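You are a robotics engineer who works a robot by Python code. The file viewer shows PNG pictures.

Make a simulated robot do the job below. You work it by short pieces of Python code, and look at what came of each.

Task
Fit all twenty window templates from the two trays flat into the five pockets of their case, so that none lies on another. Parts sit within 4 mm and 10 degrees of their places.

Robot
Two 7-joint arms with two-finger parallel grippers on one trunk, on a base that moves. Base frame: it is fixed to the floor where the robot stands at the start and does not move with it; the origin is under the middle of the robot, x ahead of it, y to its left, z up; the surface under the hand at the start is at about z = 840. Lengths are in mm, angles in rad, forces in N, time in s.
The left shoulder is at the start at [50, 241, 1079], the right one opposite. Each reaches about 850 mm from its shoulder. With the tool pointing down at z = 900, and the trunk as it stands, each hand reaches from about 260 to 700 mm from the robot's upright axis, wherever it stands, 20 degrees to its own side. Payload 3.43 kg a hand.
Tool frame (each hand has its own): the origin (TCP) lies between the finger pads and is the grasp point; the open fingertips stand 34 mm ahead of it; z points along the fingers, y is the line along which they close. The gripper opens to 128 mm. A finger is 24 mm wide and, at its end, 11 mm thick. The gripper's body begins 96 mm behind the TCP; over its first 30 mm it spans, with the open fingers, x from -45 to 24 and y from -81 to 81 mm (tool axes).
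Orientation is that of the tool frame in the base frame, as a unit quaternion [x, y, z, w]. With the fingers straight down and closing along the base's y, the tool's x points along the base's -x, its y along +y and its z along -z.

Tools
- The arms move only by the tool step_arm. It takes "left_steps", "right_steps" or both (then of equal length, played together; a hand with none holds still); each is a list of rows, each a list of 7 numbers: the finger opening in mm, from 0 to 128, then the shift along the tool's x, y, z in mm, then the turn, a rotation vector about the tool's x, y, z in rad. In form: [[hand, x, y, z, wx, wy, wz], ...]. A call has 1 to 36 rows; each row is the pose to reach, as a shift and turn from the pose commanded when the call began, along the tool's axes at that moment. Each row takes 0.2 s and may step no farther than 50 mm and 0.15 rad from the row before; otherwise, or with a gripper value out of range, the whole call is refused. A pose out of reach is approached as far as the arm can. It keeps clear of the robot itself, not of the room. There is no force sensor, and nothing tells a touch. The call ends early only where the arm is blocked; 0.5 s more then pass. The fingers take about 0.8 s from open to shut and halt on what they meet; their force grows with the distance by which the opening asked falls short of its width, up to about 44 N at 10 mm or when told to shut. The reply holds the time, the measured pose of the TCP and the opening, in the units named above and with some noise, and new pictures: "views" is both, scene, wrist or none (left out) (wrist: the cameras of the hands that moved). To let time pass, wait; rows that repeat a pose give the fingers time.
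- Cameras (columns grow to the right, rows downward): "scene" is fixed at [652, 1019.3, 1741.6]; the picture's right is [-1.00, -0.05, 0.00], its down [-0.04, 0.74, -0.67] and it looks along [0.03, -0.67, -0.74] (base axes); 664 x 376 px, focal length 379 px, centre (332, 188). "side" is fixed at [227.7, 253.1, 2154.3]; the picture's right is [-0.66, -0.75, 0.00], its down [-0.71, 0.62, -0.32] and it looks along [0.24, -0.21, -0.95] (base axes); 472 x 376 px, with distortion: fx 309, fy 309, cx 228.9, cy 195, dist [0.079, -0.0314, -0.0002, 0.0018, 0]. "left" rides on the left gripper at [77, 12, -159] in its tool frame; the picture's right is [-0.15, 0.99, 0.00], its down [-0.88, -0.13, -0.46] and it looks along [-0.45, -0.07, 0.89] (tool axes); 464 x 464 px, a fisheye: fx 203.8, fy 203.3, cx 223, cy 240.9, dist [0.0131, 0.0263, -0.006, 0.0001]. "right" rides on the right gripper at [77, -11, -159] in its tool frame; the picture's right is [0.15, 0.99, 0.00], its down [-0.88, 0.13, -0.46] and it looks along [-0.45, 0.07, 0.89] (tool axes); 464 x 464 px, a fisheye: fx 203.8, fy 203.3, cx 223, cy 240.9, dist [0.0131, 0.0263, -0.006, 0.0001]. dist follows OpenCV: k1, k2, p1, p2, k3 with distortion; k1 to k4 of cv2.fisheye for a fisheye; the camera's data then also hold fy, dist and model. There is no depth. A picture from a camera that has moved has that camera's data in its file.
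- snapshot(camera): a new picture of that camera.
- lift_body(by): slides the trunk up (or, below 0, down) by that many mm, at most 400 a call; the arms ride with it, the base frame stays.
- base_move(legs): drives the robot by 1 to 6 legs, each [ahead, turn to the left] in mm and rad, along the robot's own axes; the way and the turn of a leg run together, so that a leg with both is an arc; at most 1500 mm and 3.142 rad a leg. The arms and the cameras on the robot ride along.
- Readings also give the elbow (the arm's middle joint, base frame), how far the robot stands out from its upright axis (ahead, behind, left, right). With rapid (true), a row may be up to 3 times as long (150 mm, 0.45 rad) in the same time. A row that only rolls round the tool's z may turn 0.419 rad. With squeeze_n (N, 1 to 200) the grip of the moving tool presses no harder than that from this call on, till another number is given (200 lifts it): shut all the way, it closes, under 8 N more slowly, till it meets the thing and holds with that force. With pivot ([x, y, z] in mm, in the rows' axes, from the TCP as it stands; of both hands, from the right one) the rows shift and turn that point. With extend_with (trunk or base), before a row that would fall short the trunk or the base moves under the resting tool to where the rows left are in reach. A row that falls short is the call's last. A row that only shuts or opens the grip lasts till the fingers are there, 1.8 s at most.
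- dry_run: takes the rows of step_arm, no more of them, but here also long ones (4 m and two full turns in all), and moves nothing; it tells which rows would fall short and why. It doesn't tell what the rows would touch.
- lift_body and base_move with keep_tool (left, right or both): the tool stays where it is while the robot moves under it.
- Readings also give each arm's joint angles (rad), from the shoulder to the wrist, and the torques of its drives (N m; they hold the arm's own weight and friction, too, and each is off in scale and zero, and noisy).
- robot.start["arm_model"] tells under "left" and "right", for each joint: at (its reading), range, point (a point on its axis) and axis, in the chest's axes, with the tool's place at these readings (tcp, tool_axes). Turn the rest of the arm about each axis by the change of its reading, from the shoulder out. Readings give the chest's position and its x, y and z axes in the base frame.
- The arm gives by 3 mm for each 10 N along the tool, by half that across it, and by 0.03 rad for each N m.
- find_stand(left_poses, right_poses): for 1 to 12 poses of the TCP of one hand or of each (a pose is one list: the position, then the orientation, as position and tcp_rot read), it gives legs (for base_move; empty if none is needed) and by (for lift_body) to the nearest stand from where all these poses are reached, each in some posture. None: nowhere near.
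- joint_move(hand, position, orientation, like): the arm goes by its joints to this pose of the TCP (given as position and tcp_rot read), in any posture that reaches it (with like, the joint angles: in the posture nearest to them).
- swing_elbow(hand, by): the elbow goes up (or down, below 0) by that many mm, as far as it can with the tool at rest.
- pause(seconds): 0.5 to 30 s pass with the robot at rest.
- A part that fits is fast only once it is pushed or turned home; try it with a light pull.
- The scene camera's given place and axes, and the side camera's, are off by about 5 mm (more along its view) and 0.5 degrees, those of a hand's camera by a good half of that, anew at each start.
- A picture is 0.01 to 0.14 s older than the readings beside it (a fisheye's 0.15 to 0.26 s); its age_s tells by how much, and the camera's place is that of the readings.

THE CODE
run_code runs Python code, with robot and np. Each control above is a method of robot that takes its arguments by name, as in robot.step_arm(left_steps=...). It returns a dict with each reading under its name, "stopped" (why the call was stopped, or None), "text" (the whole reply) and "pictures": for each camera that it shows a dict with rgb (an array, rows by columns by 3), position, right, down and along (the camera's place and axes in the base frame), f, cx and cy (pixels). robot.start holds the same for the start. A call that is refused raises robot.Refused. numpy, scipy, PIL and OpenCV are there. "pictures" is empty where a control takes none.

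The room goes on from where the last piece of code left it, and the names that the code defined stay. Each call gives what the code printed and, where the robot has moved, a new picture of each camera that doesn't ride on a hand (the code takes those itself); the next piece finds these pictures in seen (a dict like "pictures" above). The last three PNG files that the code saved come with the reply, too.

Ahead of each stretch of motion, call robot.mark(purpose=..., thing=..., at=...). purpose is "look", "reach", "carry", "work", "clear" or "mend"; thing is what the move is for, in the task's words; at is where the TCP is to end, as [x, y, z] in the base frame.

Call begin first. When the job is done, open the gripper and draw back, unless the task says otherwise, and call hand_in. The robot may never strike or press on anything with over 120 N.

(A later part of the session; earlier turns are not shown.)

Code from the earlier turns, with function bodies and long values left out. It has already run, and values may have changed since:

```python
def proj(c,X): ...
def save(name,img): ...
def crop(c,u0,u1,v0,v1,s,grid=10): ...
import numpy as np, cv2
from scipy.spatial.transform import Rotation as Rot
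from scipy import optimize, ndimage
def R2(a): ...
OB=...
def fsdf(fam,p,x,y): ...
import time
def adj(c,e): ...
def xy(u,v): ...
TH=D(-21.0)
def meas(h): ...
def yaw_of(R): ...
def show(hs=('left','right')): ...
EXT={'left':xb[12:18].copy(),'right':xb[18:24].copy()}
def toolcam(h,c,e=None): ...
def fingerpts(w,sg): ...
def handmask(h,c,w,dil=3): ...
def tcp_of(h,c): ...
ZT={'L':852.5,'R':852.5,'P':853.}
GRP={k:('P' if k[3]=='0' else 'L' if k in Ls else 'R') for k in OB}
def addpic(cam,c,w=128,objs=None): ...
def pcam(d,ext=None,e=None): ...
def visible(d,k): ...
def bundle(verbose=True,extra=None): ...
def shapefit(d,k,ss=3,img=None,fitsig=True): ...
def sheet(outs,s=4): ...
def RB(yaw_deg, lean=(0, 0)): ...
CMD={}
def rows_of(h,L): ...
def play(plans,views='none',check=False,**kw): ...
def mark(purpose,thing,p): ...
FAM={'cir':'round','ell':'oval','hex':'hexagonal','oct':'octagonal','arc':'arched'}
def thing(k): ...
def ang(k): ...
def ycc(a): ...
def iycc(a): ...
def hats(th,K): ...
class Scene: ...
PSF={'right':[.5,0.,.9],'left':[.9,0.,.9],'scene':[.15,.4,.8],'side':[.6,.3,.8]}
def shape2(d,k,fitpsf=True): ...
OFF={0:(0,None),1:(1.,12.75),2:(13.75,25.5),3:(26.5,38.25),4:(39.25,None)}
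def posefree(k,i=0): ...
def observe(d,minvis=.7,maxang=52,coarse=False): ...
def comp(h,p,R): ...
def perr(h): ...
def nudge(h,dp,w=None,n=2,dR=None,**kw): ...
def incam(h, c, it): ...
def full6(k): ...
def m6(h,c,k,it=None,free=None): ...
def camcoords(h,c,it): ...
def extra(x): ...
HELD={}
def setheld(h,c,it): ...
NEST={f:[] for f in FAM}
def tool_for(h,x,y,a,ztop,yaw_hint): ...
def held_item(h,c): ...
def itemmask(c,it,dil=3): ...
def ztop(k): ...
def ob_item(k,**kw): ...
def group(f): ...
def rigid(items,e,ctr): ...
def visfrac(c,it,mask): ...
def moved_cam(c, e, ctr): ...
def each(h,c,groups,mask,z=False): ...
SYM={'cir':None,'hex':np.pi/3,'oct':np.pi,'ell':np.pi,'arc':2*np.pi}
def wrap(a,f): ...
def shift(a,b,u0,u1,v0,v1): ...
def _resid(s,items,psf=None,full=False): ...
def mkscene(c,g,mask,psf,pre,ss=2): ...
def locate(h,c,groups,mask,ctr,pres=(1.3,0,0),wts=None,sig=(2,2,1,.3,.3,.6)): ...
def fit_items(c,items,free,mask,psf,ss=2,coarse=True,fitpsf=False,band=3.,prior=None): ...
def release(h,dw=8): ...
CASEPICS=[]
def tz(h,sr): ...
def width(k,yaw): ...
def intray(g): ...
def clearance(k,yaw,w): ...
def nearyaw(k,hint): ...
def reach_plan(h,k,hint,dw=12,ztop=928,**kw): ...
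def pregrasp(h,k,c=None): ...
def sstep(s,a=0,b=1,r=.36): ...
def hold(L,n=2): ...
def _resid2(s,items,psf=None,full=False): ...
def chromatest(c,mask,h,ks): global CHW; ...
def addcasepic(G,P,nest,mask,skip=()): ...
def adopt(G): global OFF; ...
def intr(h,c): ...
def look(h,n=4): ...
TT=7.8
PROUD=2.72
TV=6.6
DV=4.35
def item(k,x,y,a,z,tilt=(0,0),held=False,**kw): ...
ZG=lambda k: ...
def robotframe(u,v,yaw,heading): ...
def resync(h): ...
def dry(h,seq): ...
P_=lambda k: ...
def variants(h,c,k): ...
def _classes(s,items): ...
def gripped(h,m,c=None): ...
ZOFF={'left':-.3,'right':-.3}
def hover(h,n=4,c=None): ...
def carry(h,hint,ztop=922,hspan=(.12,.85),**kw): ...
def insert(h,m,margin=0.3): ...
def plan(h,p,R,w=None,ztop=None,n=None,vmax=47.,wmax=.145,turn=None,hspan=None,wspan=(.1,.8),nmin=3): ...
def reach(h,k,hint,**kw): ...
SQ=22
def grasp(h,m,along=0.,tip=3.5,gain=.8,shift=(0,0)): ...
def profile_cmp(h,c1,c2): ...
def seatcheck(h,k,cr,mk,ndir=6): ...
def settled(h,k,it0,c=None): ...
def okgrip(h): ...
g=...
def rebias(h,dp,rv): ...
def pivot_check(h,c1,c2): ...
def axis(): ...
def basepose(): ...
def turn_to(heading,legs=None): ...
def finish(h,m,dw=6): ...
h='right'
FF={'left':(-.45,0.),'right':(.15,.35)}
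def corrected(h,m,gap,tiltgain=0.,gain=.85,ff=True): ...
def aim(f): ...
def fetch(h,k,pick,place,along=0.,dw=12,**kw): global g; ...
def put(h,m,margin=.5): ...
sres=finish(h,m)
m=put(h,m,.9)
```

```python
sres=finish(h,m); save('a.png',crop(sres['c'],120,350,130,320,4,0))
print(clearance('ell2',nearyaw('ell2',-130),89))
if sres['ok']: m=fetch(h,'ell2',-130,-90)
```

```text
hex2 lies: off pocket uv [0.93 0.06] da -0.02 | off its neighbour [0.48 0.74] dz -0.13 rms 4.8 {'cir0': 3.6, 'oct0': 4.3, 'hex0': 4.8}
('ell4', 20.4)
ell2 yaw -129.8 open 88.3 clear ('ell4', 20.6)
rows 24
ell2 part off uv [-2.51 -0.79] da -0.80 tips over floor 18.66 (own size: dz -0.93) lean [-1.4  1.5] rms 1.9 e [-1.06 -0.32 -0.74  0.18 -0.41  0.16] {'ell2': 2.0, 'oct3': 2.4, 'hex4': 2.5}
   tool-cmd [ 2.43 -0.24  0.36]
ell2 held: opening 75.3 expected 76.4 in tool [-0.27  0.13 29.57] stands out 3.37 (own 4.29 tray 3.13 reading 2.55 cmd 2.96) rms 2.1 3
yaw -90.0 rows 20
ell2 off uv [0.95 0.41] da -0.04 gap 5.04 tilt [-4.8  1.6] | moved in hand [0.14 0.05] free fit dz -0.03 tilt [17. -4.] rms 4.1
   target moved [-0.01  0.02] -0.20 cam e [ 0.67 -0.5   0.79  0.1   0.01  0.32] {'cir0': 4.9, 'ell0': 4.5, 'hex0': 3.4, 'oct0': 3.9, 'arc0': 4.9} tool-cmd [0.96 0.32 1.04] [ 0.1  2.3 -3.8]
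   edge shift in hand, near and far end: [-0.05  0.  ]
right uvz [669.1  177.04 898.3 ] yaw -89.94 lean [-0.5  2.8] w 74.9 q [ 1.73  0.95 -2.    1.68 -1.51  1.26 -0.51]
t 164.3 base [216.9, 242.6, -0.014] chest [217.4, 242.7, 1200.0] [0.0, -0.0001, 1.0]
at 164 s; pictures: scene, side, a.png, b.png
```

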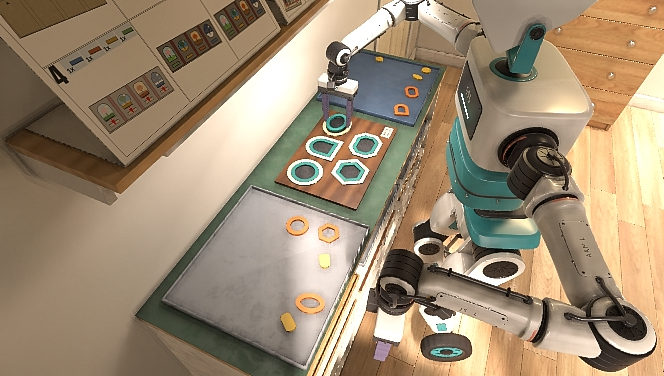

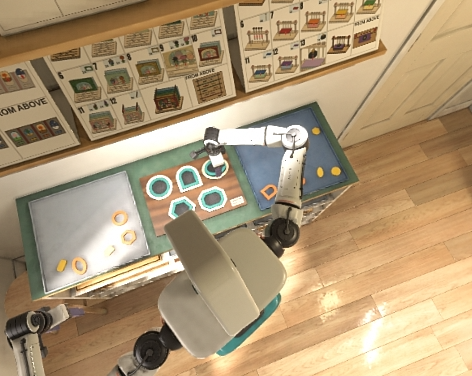

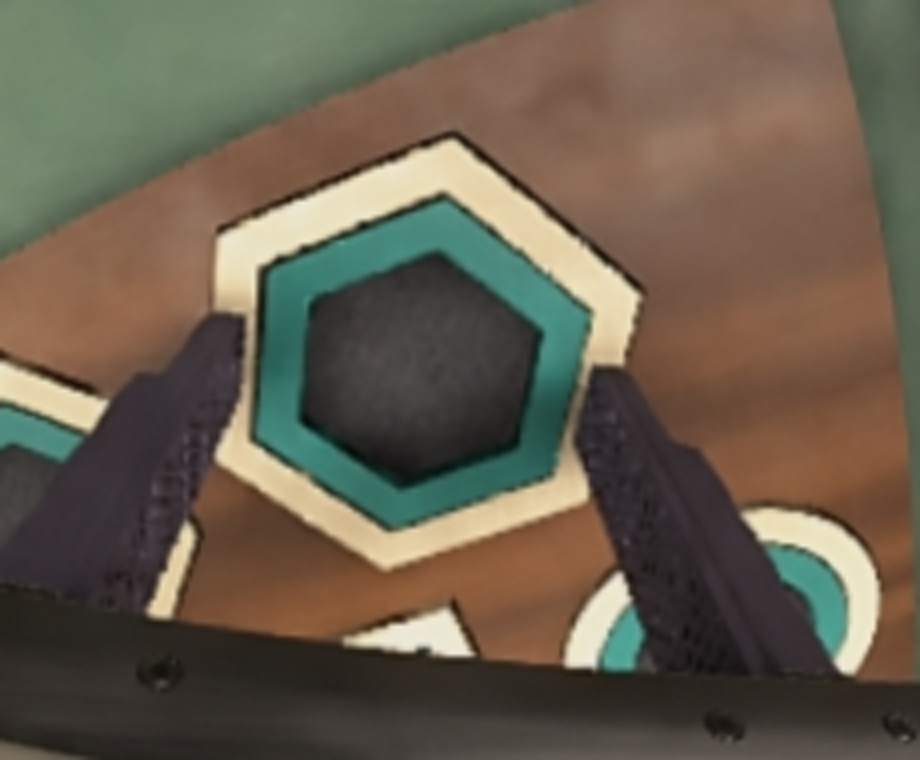

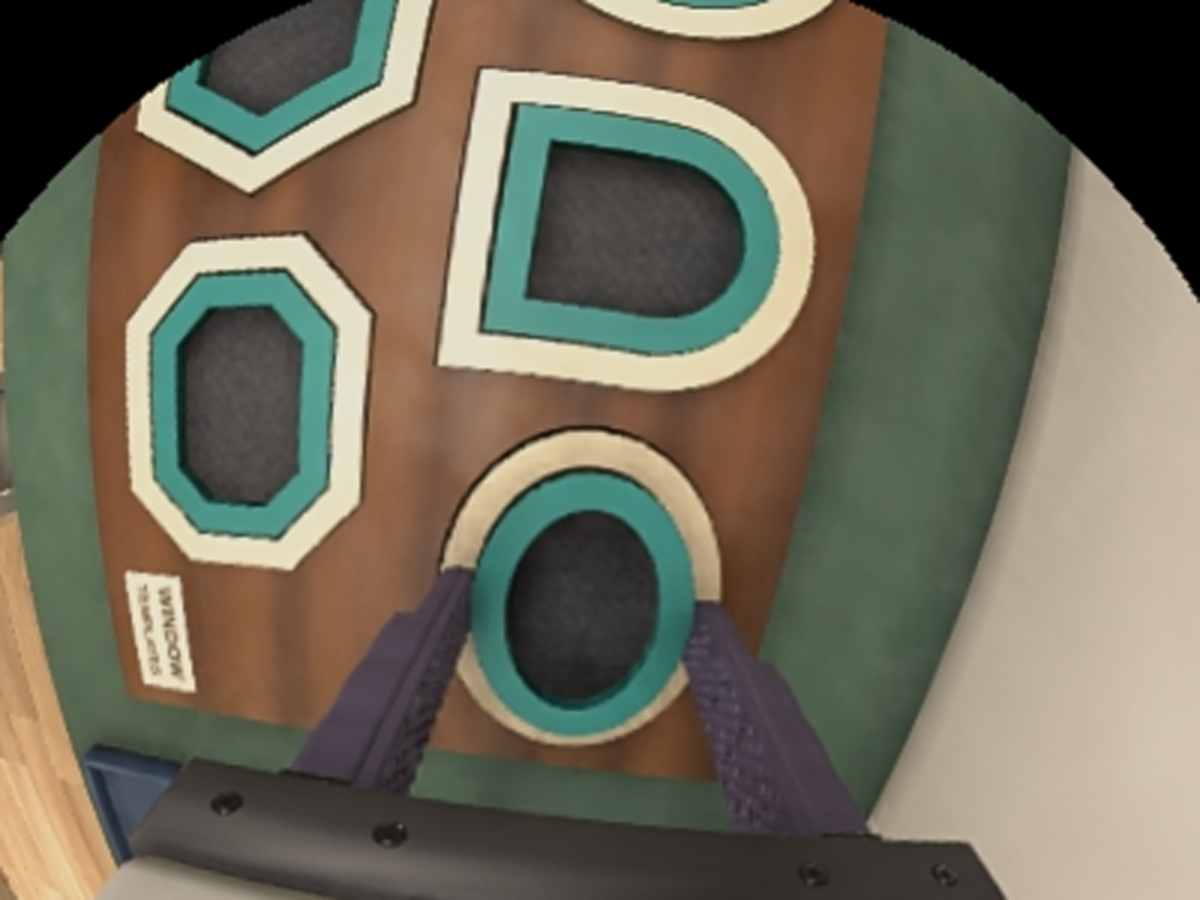

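```python
FF['right']=(.2,.1)
m=put(h,m,.8)
```

```text
ell2 off uv [-0.5   0.48] da 0.15 gap -2.95 tilt [-4.1  2.5] | moved in hand [0.01 0.05] free fit dz -1.01 tilt [4. 0.] rms 4.2
   target moved [-0.01  0.01] -0.32 cam e [ 0.17 -0.4   0.36  0.08 -0.06  0.34] {'ell0': 4.7, 'hex0': 3.9, 'oct0': 4.0, 'arc0': 5.3} tool-cmd [0.16 0.74 0.65] [ 0.7  3.2 -5. ]
   tips over rim 0.41
   edge shift in hand, near and far end: [ 0.   -0.05]
entered
at 165 s; pictures: scene, side, a.png
```

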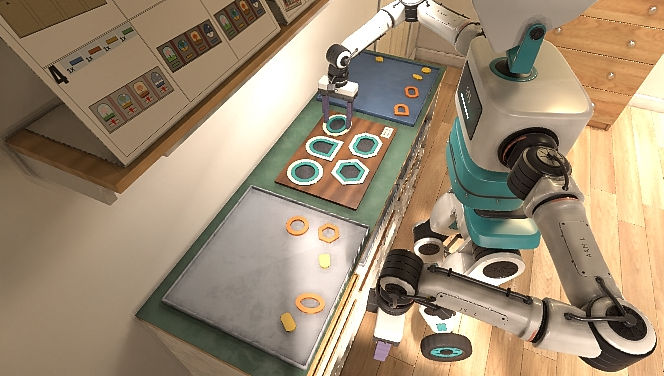

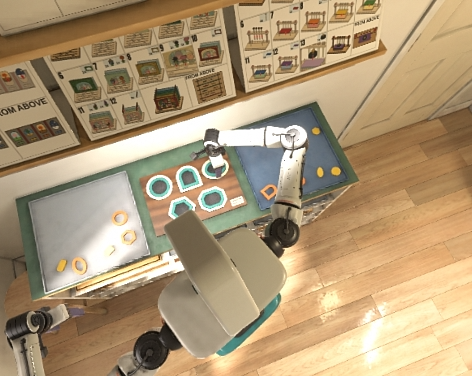

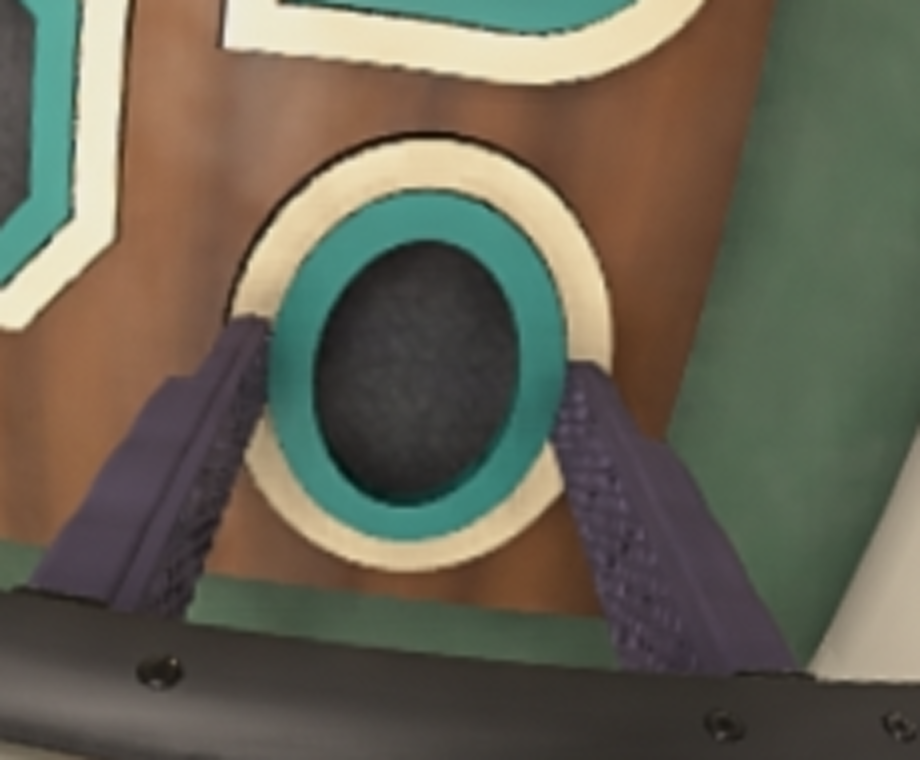

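```python
FF['right']=(.4,0.)
sres=finish(h,m); save('a.png',crop(sres['c'],120,350,130,320,4,0))
G=GP()
def addP(G,P,i,skip=()):
    c=dict(P['cr']); d=dict(h=P['h'],cr=c,id='C%d'%i,ctr=np.r_[xy(610,300),ZT['P']])
    for f in FAM:
        ks=[f+'0']+P['nest'][f]; fr,a=visfrac(c,ob_item(f+'0'),P['mask'])
        if f not in skip and fr>.45 and a<56: G.add(d,ks,'P',P['mask'],OB)
G.par('DP',DV,.1,1); G.par('TT',TV,.1,1); G.par('proud',PROUD,.1,.3)
for k in OB:
    if k[3]=='0': G.par(k+'.x',OB[k][0],.05,.1); G.par(k+'.y',OB[k][1],.05,.1)
addP(G,CASEPICS[-1],0); addP(G,CASEPICS[-2],1,skip=['cir']); addP(G,CASEPICS[-3],2)
t0=time.time()
for it in range(2): print(G.iterate(fixed=('.f','.asp','.cx','.cy','.k1','.p0','.p1','.p2','psf0','psf1','psf2','DP')),time.time()-t0)
G.report(lambda n:n in('gap','pitch','wall','proud','TT'))
for f in FAM:
    for k in NEST[f]:
        if k+'.x' in G.val: q=np.array([G.val[k+'.x'],G.val[k+'.y']]); print(k,'was',((OB[k][:2]-OB[f+'0'][:2])@R2(TH)).round(2),'now',((q-[G.val[f+'0.x'],G.val[f+'0.y']])@R2(TH)).round(2),'da %.2f'%np.degrees(wrap(G.val.get(k+'.a',0)-OB[f+'0'][2],f)))
```

```text
ell2 lies: off pocket uv [-0.07 -0.07] da 0.51 | off its neighbour [-0.38 -0.22] dz -1.46 rms 4.2 {'hex0': 3.8, 'oct0': 4.0, 'arc0': 5.0, 'ell0': 6.2}
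(np.float64(4.539959016047693), np.float64(13.188298212098525)) 14.258827447891235
(np.float64(4.302293145098377), np.float64(8.999725931223507)) 31.009796619415283
TT 5.918 (-0.682 ±0.17); proud 2.581 (-0.139 ±0.059); gap 1.304 (+0.0128 ±0.011); pitch 12.76 (+0.0597 ±0.011); wall 11.56 (+0.0564 ±0.0086)
cir1 was [ 0.36 -0.82] now [ 0.61 -1.  ] da 0.00
cir2 was [ 0.69 -0.96] now [ 0.85 -1.14] da 0.00
ell1 was [0.31 0.16] now [ 0.45 -0.02] da -0.63
ell2 was [-0.07 -0.07] now [ 0.02 -0.13] da 0.37
hex1 was [ 0.45 -0.68] now [ 0.49 -0.76] da -0.20
hex2 was [0.93 0.06] now [ 0.92 -0.01] da -0.15
oct1 was [ 0.44 -0.44] now [ 0.45 -0.46] da 0.23
oct2 was [ 0.62 -0.68] now [ 0.65 -0.68] da 0.16
arc1 was [ 0.59 -1.1 ] now [ 0.74 -1.03] da -0.00
arc2 was [ 2.14 -0.84] now [ 1.88 -1.01] da -0.49
at 166 s; pictures: scene, side, a.png
```

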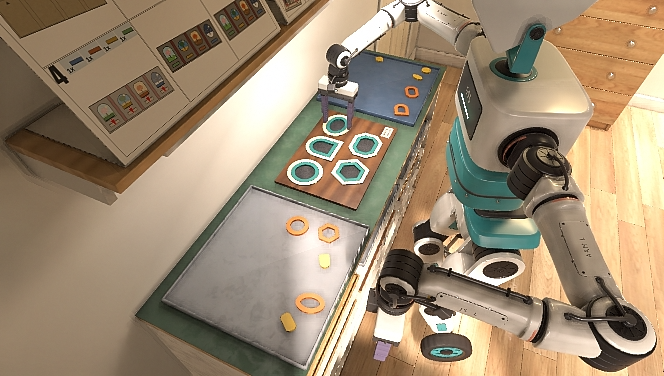

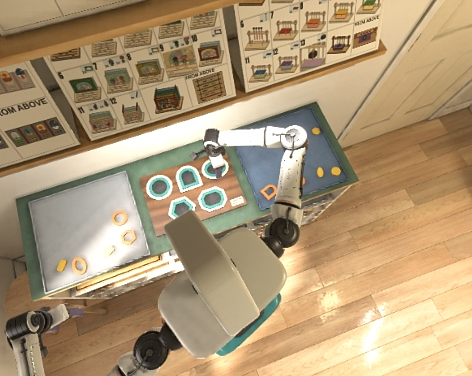

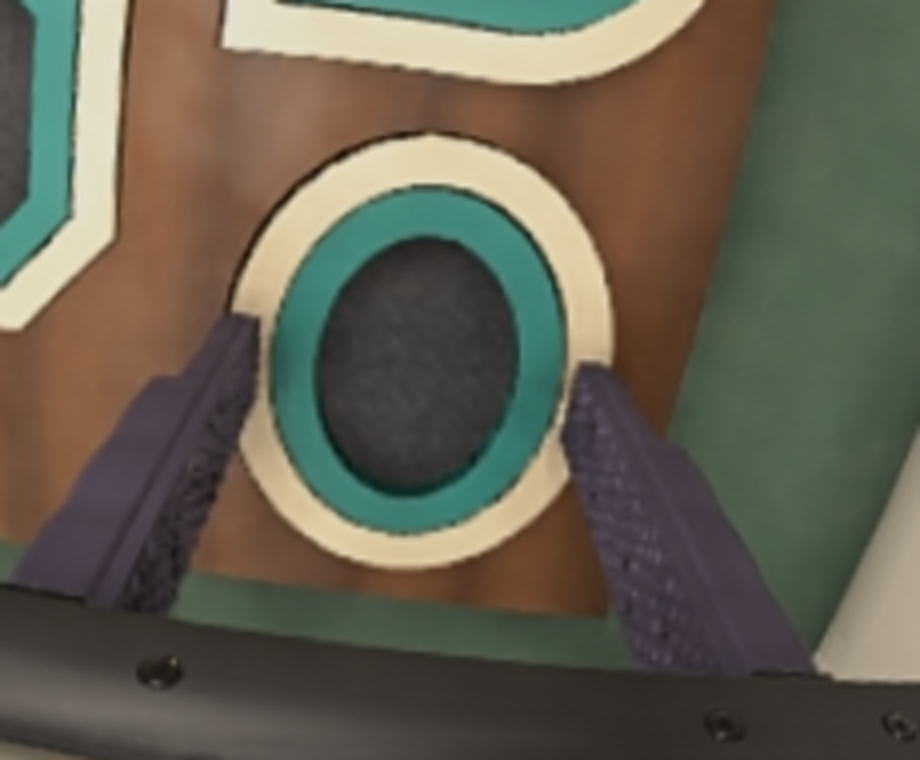

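```python
G.val['pitch']=12.8; G.val['wall']=11.55; adopt(G)
m=fetch(h,'oct3',-68,-90)
```

```text
oct3 yaw -68.2 open 62.5 clear ('rim', 17.9)
rows 17
oct3 part off uv [-0.36 -0.25] da -0.19 tips over floor 19.03 (own size: dz 0.93) lean [-0.5 -3.7] rms 3.6 e [-1.07 -0.11  1.51  0.64 -0.1   0.26] {'arc3': 3.7, 'oct3': 3.7}
   tool-cmd [0.42 0.23 0.73]
oct3 held: opening 50.3 expected 50.6 in tool [ 0.22  0.2  29.09] stands out 2.89 (own 2.23 tray 3.28 reading 3.89 cmd 2.72) rms 2.9 1
yaw -90.0 rows 18
oct3 off uv [0.55 1.13] da -0.12 gap 5.75 tilt [ 6.2 -5.6] | moved in hand [-0.12 -0.11] free fit dz 2.52 tilt [25.  3.] rms 4.8
   target moved [0.08 0.19] 0.10 cam e [ 0.55 -1.36  0.14  0.46  0.04  0.39] {'cir0': 3.6, 'ell0': 3.7, 'hex0': 4.5, 'oct0': 5.1, 'arc0': 4.0} tool-cmd [0.67 1.5  1.75] [-2.9 -1.8 -3.2]
   edge shift in hand, near and far end: [-0.15  2.5 ]
right uvz [535.29 237.08 897.6 ] yaw -89.94 lean [1.1 1.6] w 50.3 q [ 1.76  0.89 -2.02  2.14 -1.64  1.25  0.01]
t 176.0 base [216.9, 242.6, -0.014] chest [217.1, 243.2, 1198.1] [0.0, -0.0001, 1.0]
at 176 s; pictures: scene, side, b.png
```

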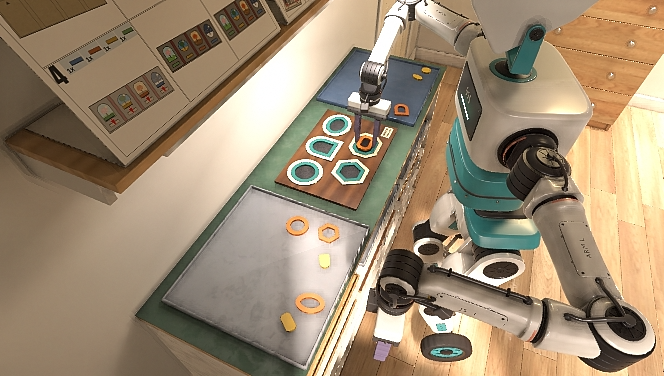

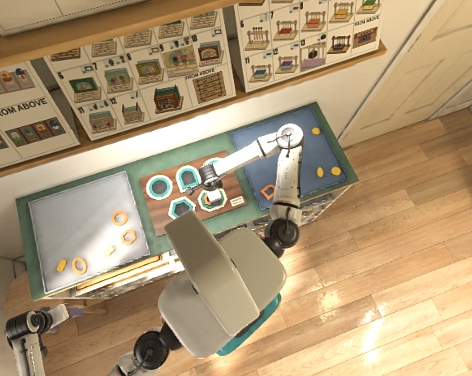

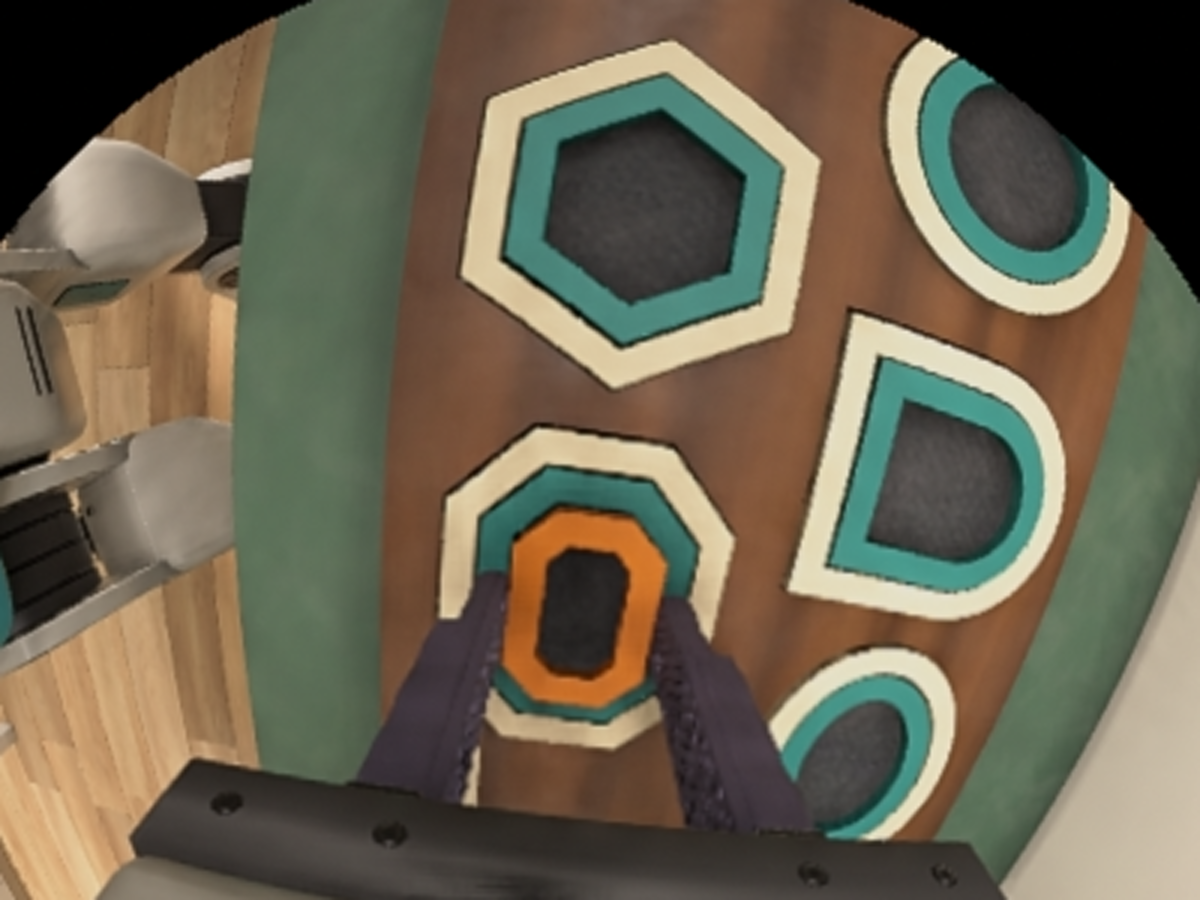

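```python
def pivot_check(h,c1,c2):
    hi=held_item(h,c1); cc=adj(c1,EXT[h]); yaw=yaw_of(c1['tR']); out=[]; lv=hi['k'][3]
    for sg in(-1,1):
        u=sg*np.array([np.cos(yaw),np.sin(yaw)]); n=np.array([-u[1],u[0]]); rr=np.arange(0,75,.05); row=[]
        loc=(rr[:,None]*u)@R2(hi['a']); f=fsdf(hi['k'][:3],hi['p'],loc[:,0],loc[:,1]); d=hi['d1'] if hi['d1'] is not None else hi['d0']
        for c in(c1,c2):
            pr=0; im=c['rgb'][...,0] if lv=='3' else c['rgb'][...,1]
            for o in np.linspace(-3,3,7):
                uv=proj(cc,np.c_[np.array([hi['x'],hi['y']])+rr[:,None]*u+o*n,np.full(len(rr),hi['z'])]); pr=pr+ndimage.map_coordinates(im,[uv[:,1],uv[:,0]],order=3)
            row.append(rr[np.argmax((-1 if lv=='4' else 1)*np.gradient(pr)*(np.abs(f+d)<2.5))])
        out.append(row[1]-row[0])
    print('   edge shift in hand, near and far end:',np.round(out,2)); return out
pivot_check(h,g['c'],m['c'])
save('a.png',np.hstack([crop(g['c'],190,280,175,270,6,0),crop(m['c'],190,280,175,270,6,0)])); save('b.png',sheet([m['img']],3))
```

```text
edge shift in hand, near and far end: [-0.3   0.05]
at 176 s; pictures: a.png, b.png
```

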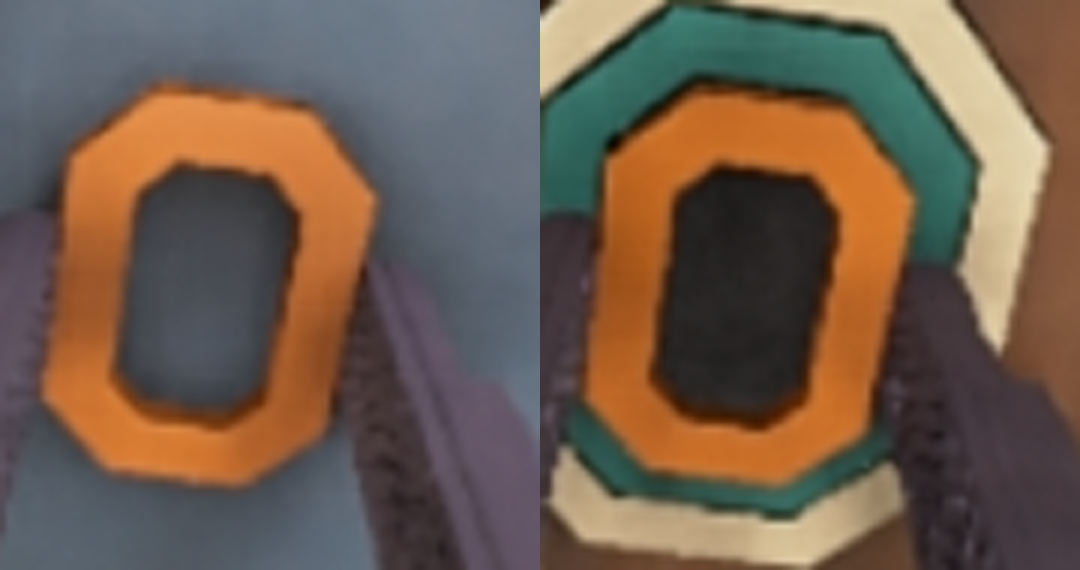

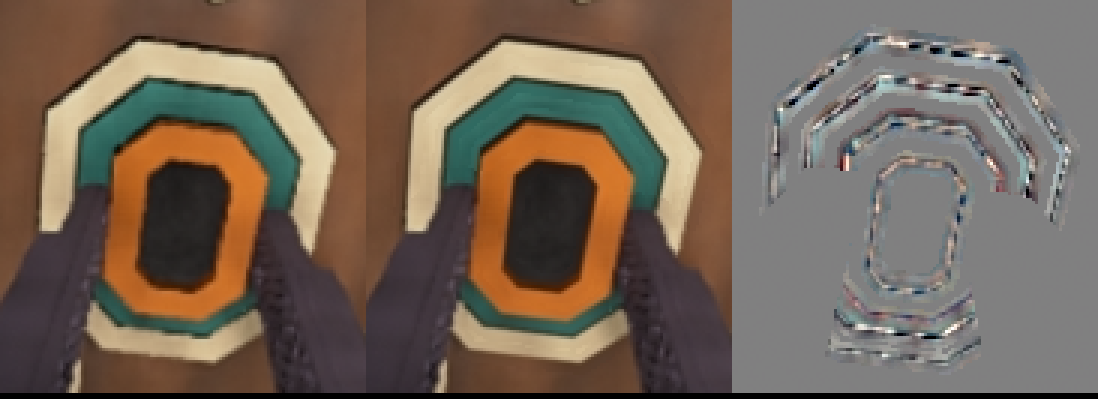

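```python
m=put(h,m,.7)
```

```text
oct3 off uv [ 0.32 -0.35] da 0.17 gap -2.70 tilt [ 4.9 -3.7] | moved in hand [-0.12 -0.14] free fit dz 2.35 tilt [22. -3.] rms 5.1
   target moved [0.04 0.13] -0.18 cam e [ 0.88 -1.64 -0.56  0.4  -0.19  0.58] {'cir0': 3.6, 'ell0': 4.2, 'hex0': 4.6, 'oct0': 5.3, 'arc0': 4.0} tool-cmd [0.53 0.98 1.24] [-4.2  0.1 -4.5]
   tips over rim 0.19
   edge shift in hand, near and far end: [0. 0.]
entered
at 177 s; pictures: scene, side, a.png
```

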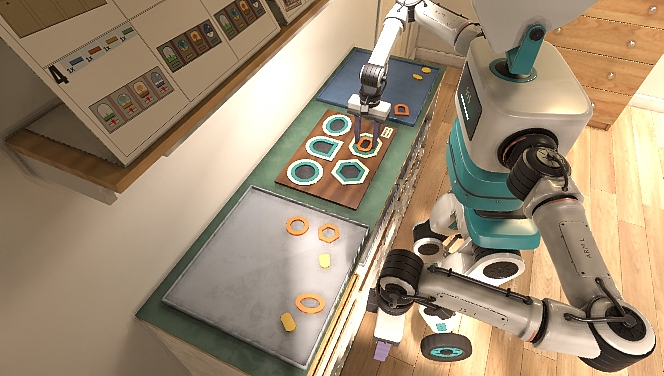

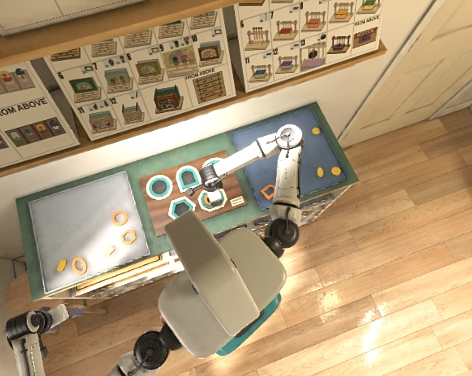

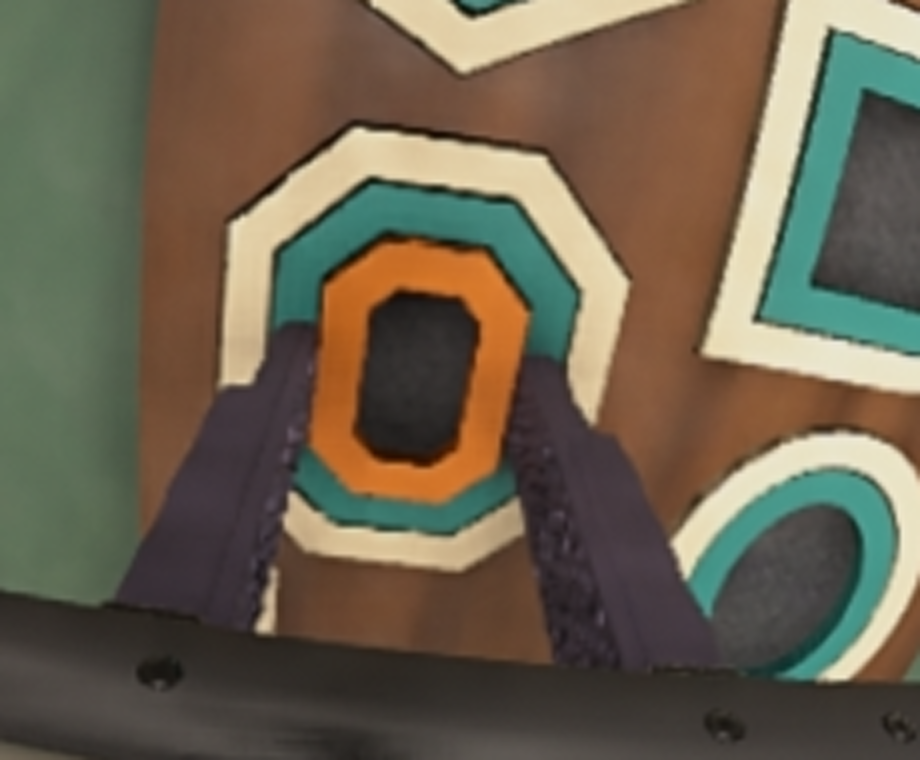

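```python
sres=finish(h,m); save('a.png',crop(sres['c'],150,320,140,300,6,0))
g_=group('oct'); o=fit_items(sres['cr'],g_,posefree('oct3',3)+[(3,'d0'),(3,'d1')],handmask(h,sres['c'],sres['c']['w']),PSF[h],coarse=False); print(o['d'],o['rms'])
```

```text
oct3 lies: off pocket uv [ 0.6  -0.84] da 0.43 | off its neighbour [ 0.79 -0.09] dz 0.66 rms 4.7 {'cir0': 3.4, 'ell0': 3.9, 'hex0': 4.2, 'arc0': 3.8, 'oct0': 5.3}
[ 0.   -0.03 -0.03 -0.01 -0.26] 4.550520616113613
at 178 s; pictures: scene, side, a.png
```

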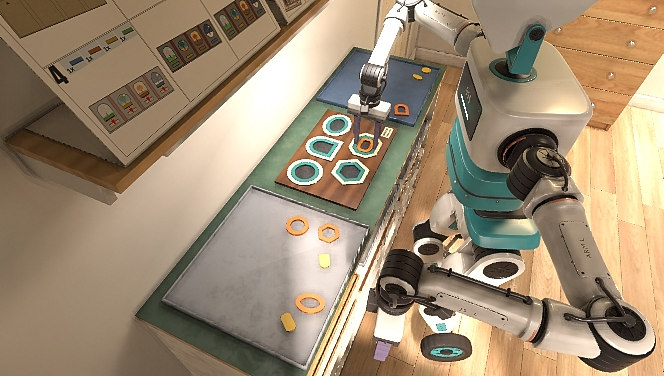

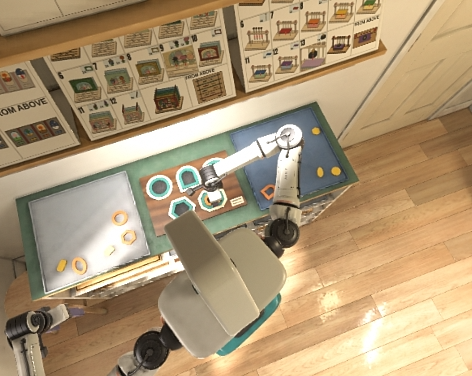

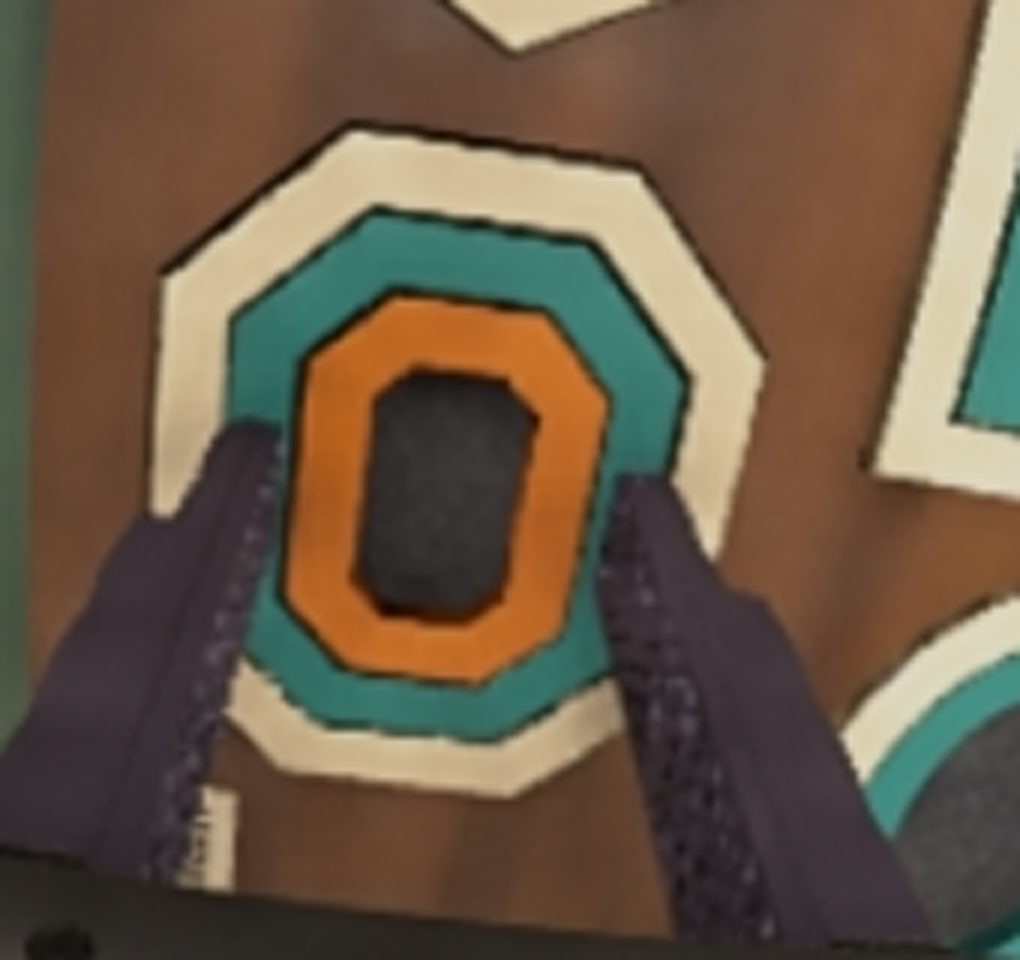

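```python
def refit_nest(h,f,cr,mk):
    g=group(f); fr=[]
    for i in range(1,len(g)): fr+=posefree(g[i]['k'],i)
    o=fit_items(cr,g,fr,mk,PSF[h],prior={j:.4 for j in range(len(fr))},coarse=False)
    for it in o['items'][1:]: OB[it['k']]=np.array([it['x'],it['y'],it['a']])
    print('   nest',[(k,((OB[k][:2]-OB[f+'0'][:2])@R2(TH)).round(1).tolist(),round(float(np.degrees(wrap(OB[k][2]-OB[f+'0'][2],f))),1)) for k in NEST[f]],'rms %.1f'%o['rms'])
def finish(h,m,dw=6):
    k=release(h,dw); s=settled(h,k,m['it']); HELD.pop(h); s['ok']=s['it']['z']-ztop(k)<2.0
    refit_nest(h,k[:3],s['cr'],handmask(h,s['c'],s['c']['w'])); save('a.png',crop(s['c'],150,320,140,300,5,0)); return s
refit_nest(h,'oct',sres['cr'],handmask(h,sres['c'],sres['c']['w']))
rebias(h,(.3,.4,.6),(0,0,-2))
m=fetch(h,'arc3',-70,0,along=-3)
```

```text
nest [('oct1', [0.5, -0.5], 0.6), ('oct2', [-0.2, -0.7], 0.0), ('oct3', [0.6, -0.8], 0.4)] rms 4.5
arc3 yaw -70.3 open 64.6 clear ('rim', 20.1)
rows 15
arc3 part off uv [-0.97  0.57] da 0.31 tips over floor 15.41 (own size: dz 0.01) lean [  4.7 -11.9] rms 2.8 e [-0.35  0.7   1.89  1.31  0.27  0.43] {'arc3': 2.8}
   tool-cmd [ 0.7  -0.88 -2.89]
CHECK before the grip
at 181 s; pictures: scene, side, b.png
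```

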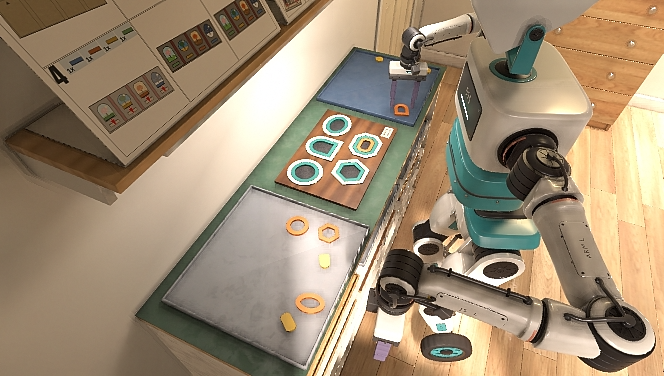

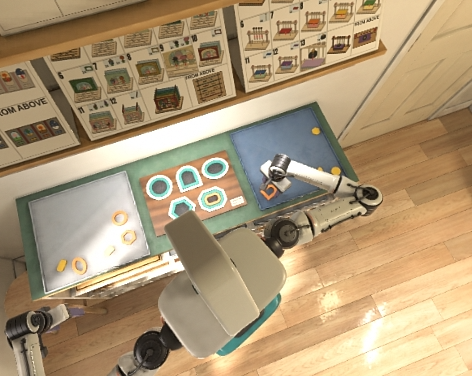

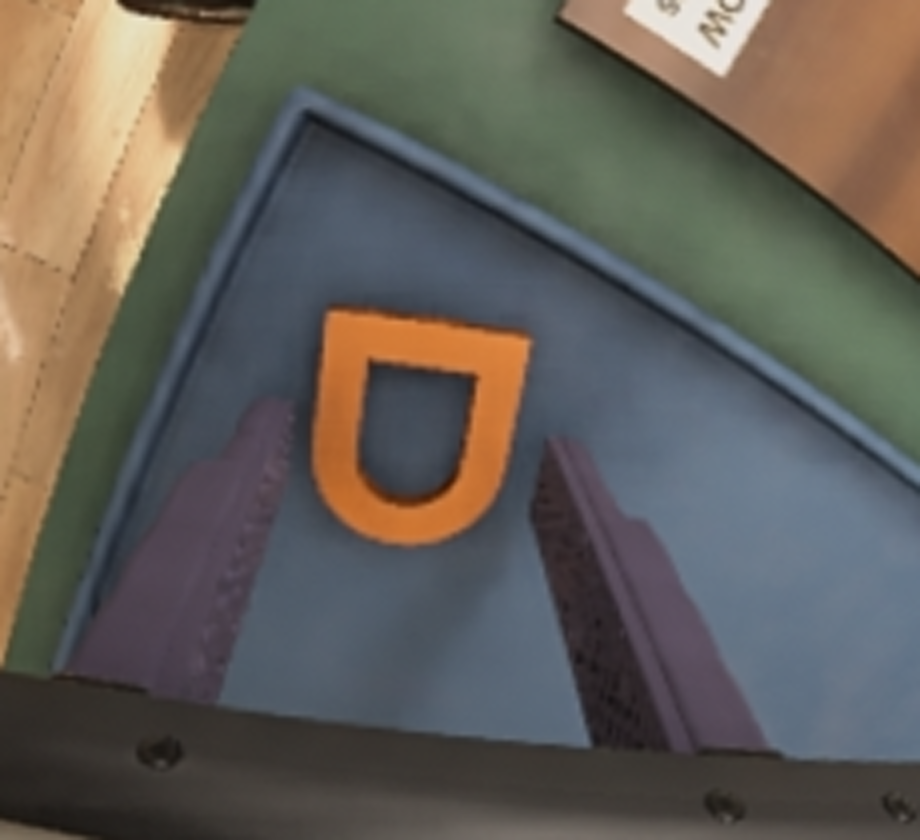

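```python
OFF[3]=(26.72,38.32); OFF[4]=(39.25,None)
TRAYPICS=[]
def pregrasp(h,k,c=None):
    c=c or look(h); mk=handmask(h,c,c['w']); cc=adj(c,EXT[h]); ctr=np.r_[OB[k][:2],ZT[GRP[k]]]
    gs=[[ob_item(j)] for j in intray(GRP[k])]+[group(f) for f in FAM]
    cr,e,sd,used=locate(h,cc,gs,mk,ctr,sig=(2,2,.25,.08,.08,.4))
    o=fit_items(cr,[ob_item(k)],posefree(k),mk,PSF[h]); it=o['items'][0]
    oz=fit_items(cr,[it],posefree(k)+[(0,'z')],mk,PSF[h],coarse=False)
    m=dict(c=c,cr=cr,it=it,img=o['img'],k=k,used=used); m['tp'],m['tR']=tz(h,m)
    m['off']=np.array([it['x'],it['y']])-m['tp'][:2]; s=SYM[k[:3]]
    m['da']=0. if s is None else (it['a']-yaw_of(m['tR'])+min(s,np.pi)/2)%min(s,np.pi)-min(s,np.pi)/2
    fl=34+ZT[GRP[k]]-TT; pic=m['tp'][2]-fl; rd=.6*c['tp'][2]+.4*meas(h)[0][2]-fl; cm=CMD[h]['p'][2]-fl
    m['tip']=np.average([pic,rd,cm],weights=[(.5 if len(used)>2 else .8 if len(used)>1 else 1.1)**-2,.8**-2,.9**-2])
    print(k,'part off uv',(m['off']@R2(TH)).round(2),'da %.2f'%np.degrees(m['da']),'tips over floor %.2f (picture %.2f reading %.2f cmd %.2f; own size dz %.2f)'%(m['tip'],pic,rd,cm,oz['d'][-1]),'lean',(m['tR'].apply([0,0,1])[:2]*1000).round(1),'rms %.1f'%o['rms'],'e',e.round(2),used)
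    TRAYPICS.append((h,k,m)); return m
def grasp(h,m,along=0.,tip=3.5,gain=.8,shift=(0,0)):
    k=m['k']; c=CMD[h]; it=m['it']
    off=m['off']*gain+along*np.array([np.cos(it['a']),np.sin(it['a'])])+np.array(shift)
    p=c['p']+np.r_[off,tip-m['tip']]; R=Rot.from_rotvec([0,0,m['da']])*c['R']; ZOFF[h]=m['tip']-(c['p'][2]-34-ZT[GRP[k]]+TT)-.25
    play({h:plan(h,p,R,n=4,hspan=(0,.6))+[(p,R,0.)]},squeeze_n=SQ); g=gripped(h,m); TRAYPICS.append((h,k,g)); return g
def gripped(h,m,c=None):
    k=m['k']; c=c or look(h); cc=adj(c,EXT[h]); mk=handmask(h,c,c['w']); it=dict(m['it'],held=False)
    X=c['tR'].inv().apply(np.array([it['x'],it['y'],it['z']])-m['tp']); X[1]=0; X[2]=29.; X=c['tp']+c['tR'].apply(X); it.update(x=X[0],y=X[1],z=X[2])
    o=fit_items(cc,[it],posefree(k)+[(0,'z')],mk,PSF[h]); it=o['items'][0]; fl=34+ZT[GRP[k]]-TT
    own=incam(h,c,it)[0][2]+TT-34; rd=.6*c['tp'][2]+.4*meas(h)[0][2]-fl; cm=CMD[h]['p'][2]-fl+ZOFF[h]
    gs=[[ob_item(j)] for j in intray(GRP[k]) if j!=k]+[group(f) for f in FAM]; tips=np.nan; est=[(own,{'1':.45,'2':.55,'3':.9,'4':2.}[k[3]]),(rd,.8),(cm,.6)]; lean=c['tR']
    try:
        cr,e,sd,used=locate(h,cc,gs,mk&itemmask(cc,it),np.r_[OB[k][:2],ZT[GRP[k]]],sig=(2,2,.25,.08,.08,.4))
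        tp,ln=tz(h,dict(c=c,cr=cr)); tips=tp[2]-fl; est.append((tips,.6 if len(used)>2 else 1.3))
        if len(used)>2: lean=ln
    except Exception as ex: used={}
    out=np.average([a for a,s in est],weights=[s**-2 for a,s in est])
    X=np.array([it['x'],it['y'],it['z']]); d=X-cc['position']; X=X+d*(out-own)/(-d[2]); n=(c['tR']*lean.inv()).apply([0,0,1])
    o=fit_items(cc,[dict(it,x=X[0],y=X[1],z=X[2],tx=-n[1],ty=n[0])],posefree(k)+[(0,'d0')]+([(0,'d1')] if k[3]!='4' else []),mk,PSF[h],coarse=False)
    setheld(h,c,o['items'][0])
    print(k,'held: opening',c['w'],'expected %.1f'%width(k,np.degrees(yaw_of(c['tR'])-TH)),'in tool',HELD[h]['p'].round(2),'stands out %.2f (own %.2f tray %.2f reading %.2f cmd %.2f)'%(out,own,tips,rd,cm),'rms %.1f'%o['rms'],len(used),'size',o['d'][len(posefree(k)):].round(2))
    return dict(c=c,img=o['img'])
m=pregrasp(h,'arc3')
```

```text
arc3 part off uv [-1.01  0.36] da 0.27 tips over floor 17.72 (picture 17.50 reading 17.83 cmd 18.30; own size dz 0.20) lean [0.4 1.9] rms 2.9 e [-0.11 -0.09 -0.22 -0.07 -0.17 -0.15] {'arc3': 3.2, 'ell0': 5.5, 'oct0': 5.1}
at 181 s; pictures: none, as the robot has not moved
```

```python
g=grasp(h,m,along=-3)
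if okgrip(h):
    m=carry(h,0); pivot_check(h,g['c'],m['c']); show([h]); save('b.png',crop(m['c'],30,430,20,320,3,0))
```

```text
arc3 held: opening 52.4 expected 53.4 in tool [-2.81  0.13 29.73] stands out 3.53 (own 3.31 tray 4.31 reading 3.91 cmd 3.25) rms 2.5 2 size [-0.16  0.23]
yaw -0.3 rows 18
arc3 off uv [-0.38 -1.42] da -0.14 gap 4.39 tilt [-4.  -3.2] | moved in hand [0.04 0.05] free fit dz 0.48 tilt [-4. 12.] rms 5.2
   target moved [-0.11  0.07] 0.20 cam e [ 1.39  0.85 -0.1  -0.03  0.18  0.45] {'cir0': 4.0, 'ell0': 4.3, 'hex0': 4.2, 'oct0': 5.2, 'arc0': 5.5} tool-cmd [-0.52 -1.43  0.38] [-0.1 -2.8 -0.2]
   edge shift in hand, near and far end: [ 0.   -0.15]
right uvz [665.45 307.07 897.8 ] yaw -0.20 lean [1.6 2.3] w 52.4 q [ 1.67  0.58 -1.93  1.5  -1.46  1.27 -1.91]
t 187.3 base [216.9, 242.6, -0.014] chest [218.6, 242.9, 1200.7] [0.0, 0.0, 1.0]
at 187 s; pictures: scene, side, b.png
```

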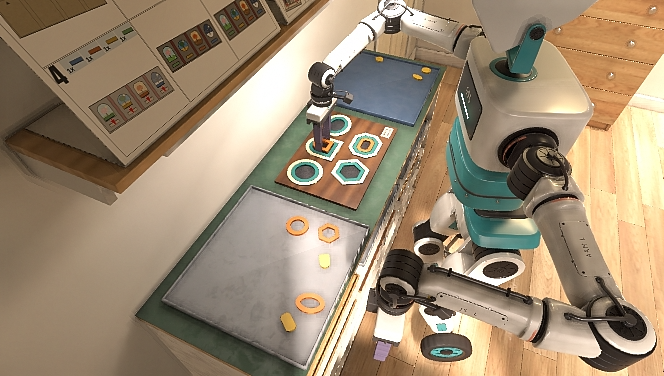

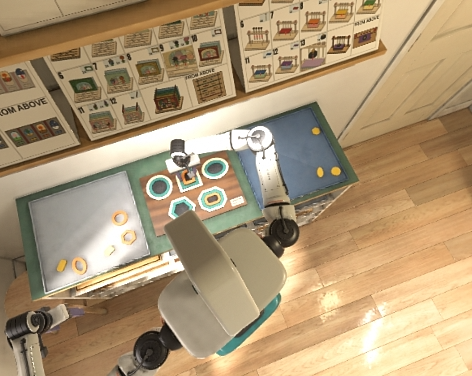

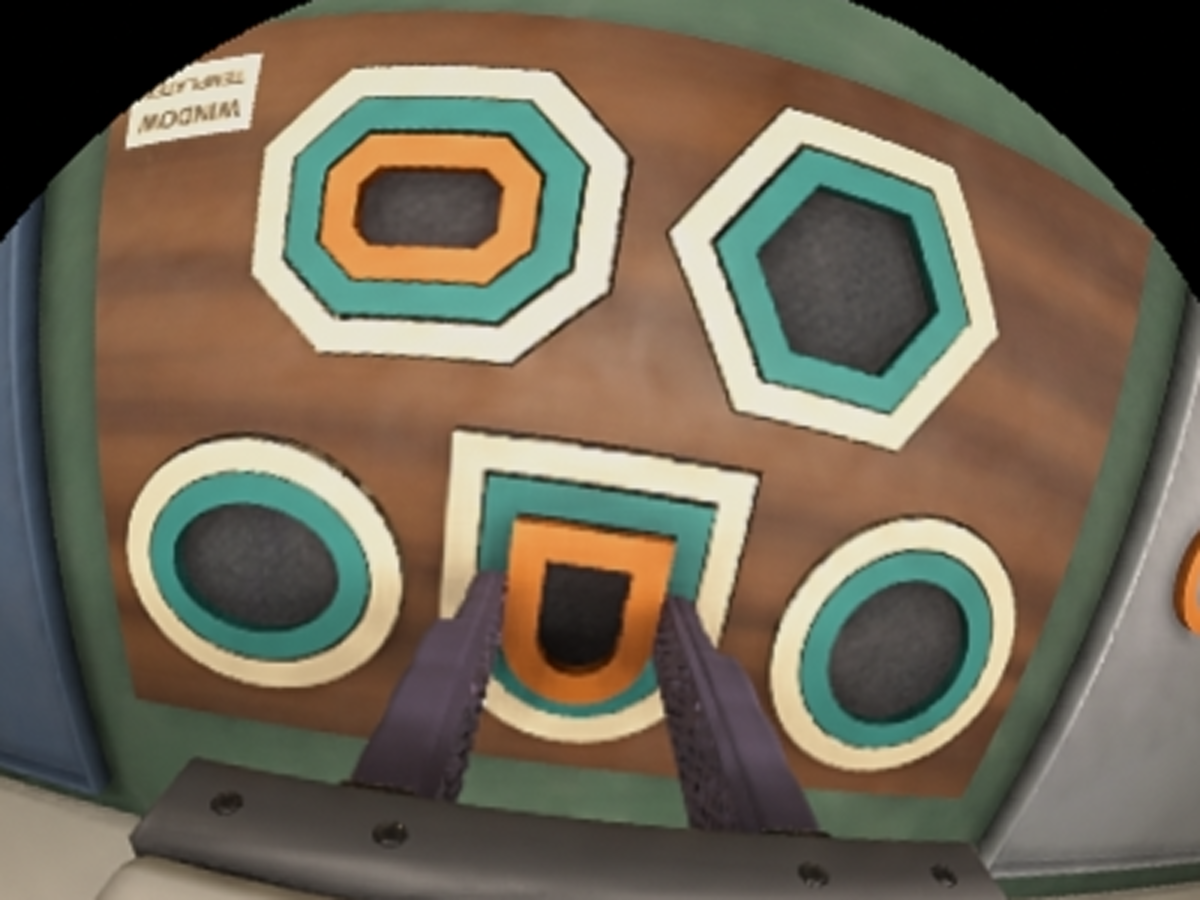

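```python
FF['right']=(.1,.35)
m=put(h,m,1.0); print('off the pocket',((np.array([m['it']['x'],m['it']['y']])-OB['arc0'][:2])@R2(TH)).round(2))
```

```text
arc3 off uv [-0.24  0.79] da 0.09 gap -2.53 tilt [-3.8 -3.3] | moved in hand [0.05 0.06] free fit dz 0.29 tilt [4. 6.] rms 5.1
   target moved [-0.05 -0.18] -0.01 cam e [ 1.78  1.88 -0.05  0.03  0.26  0.53] {'cir0': 4.3, 'ell0': 4.2, 'hex0': 4.5, 'oct0': 5.1, 'arc0': 5.5} tool-cmd [-0.75 -1.03  0.38] [ 0.1 -2.8 -2.3]
   tips over rim 1.00
   edge shift in hand, near and far end: [ 0.  -0.1]
entered
off the pocket [ 1.28 -0.23]
at 188 s; pictures: scene, side, a.png
```

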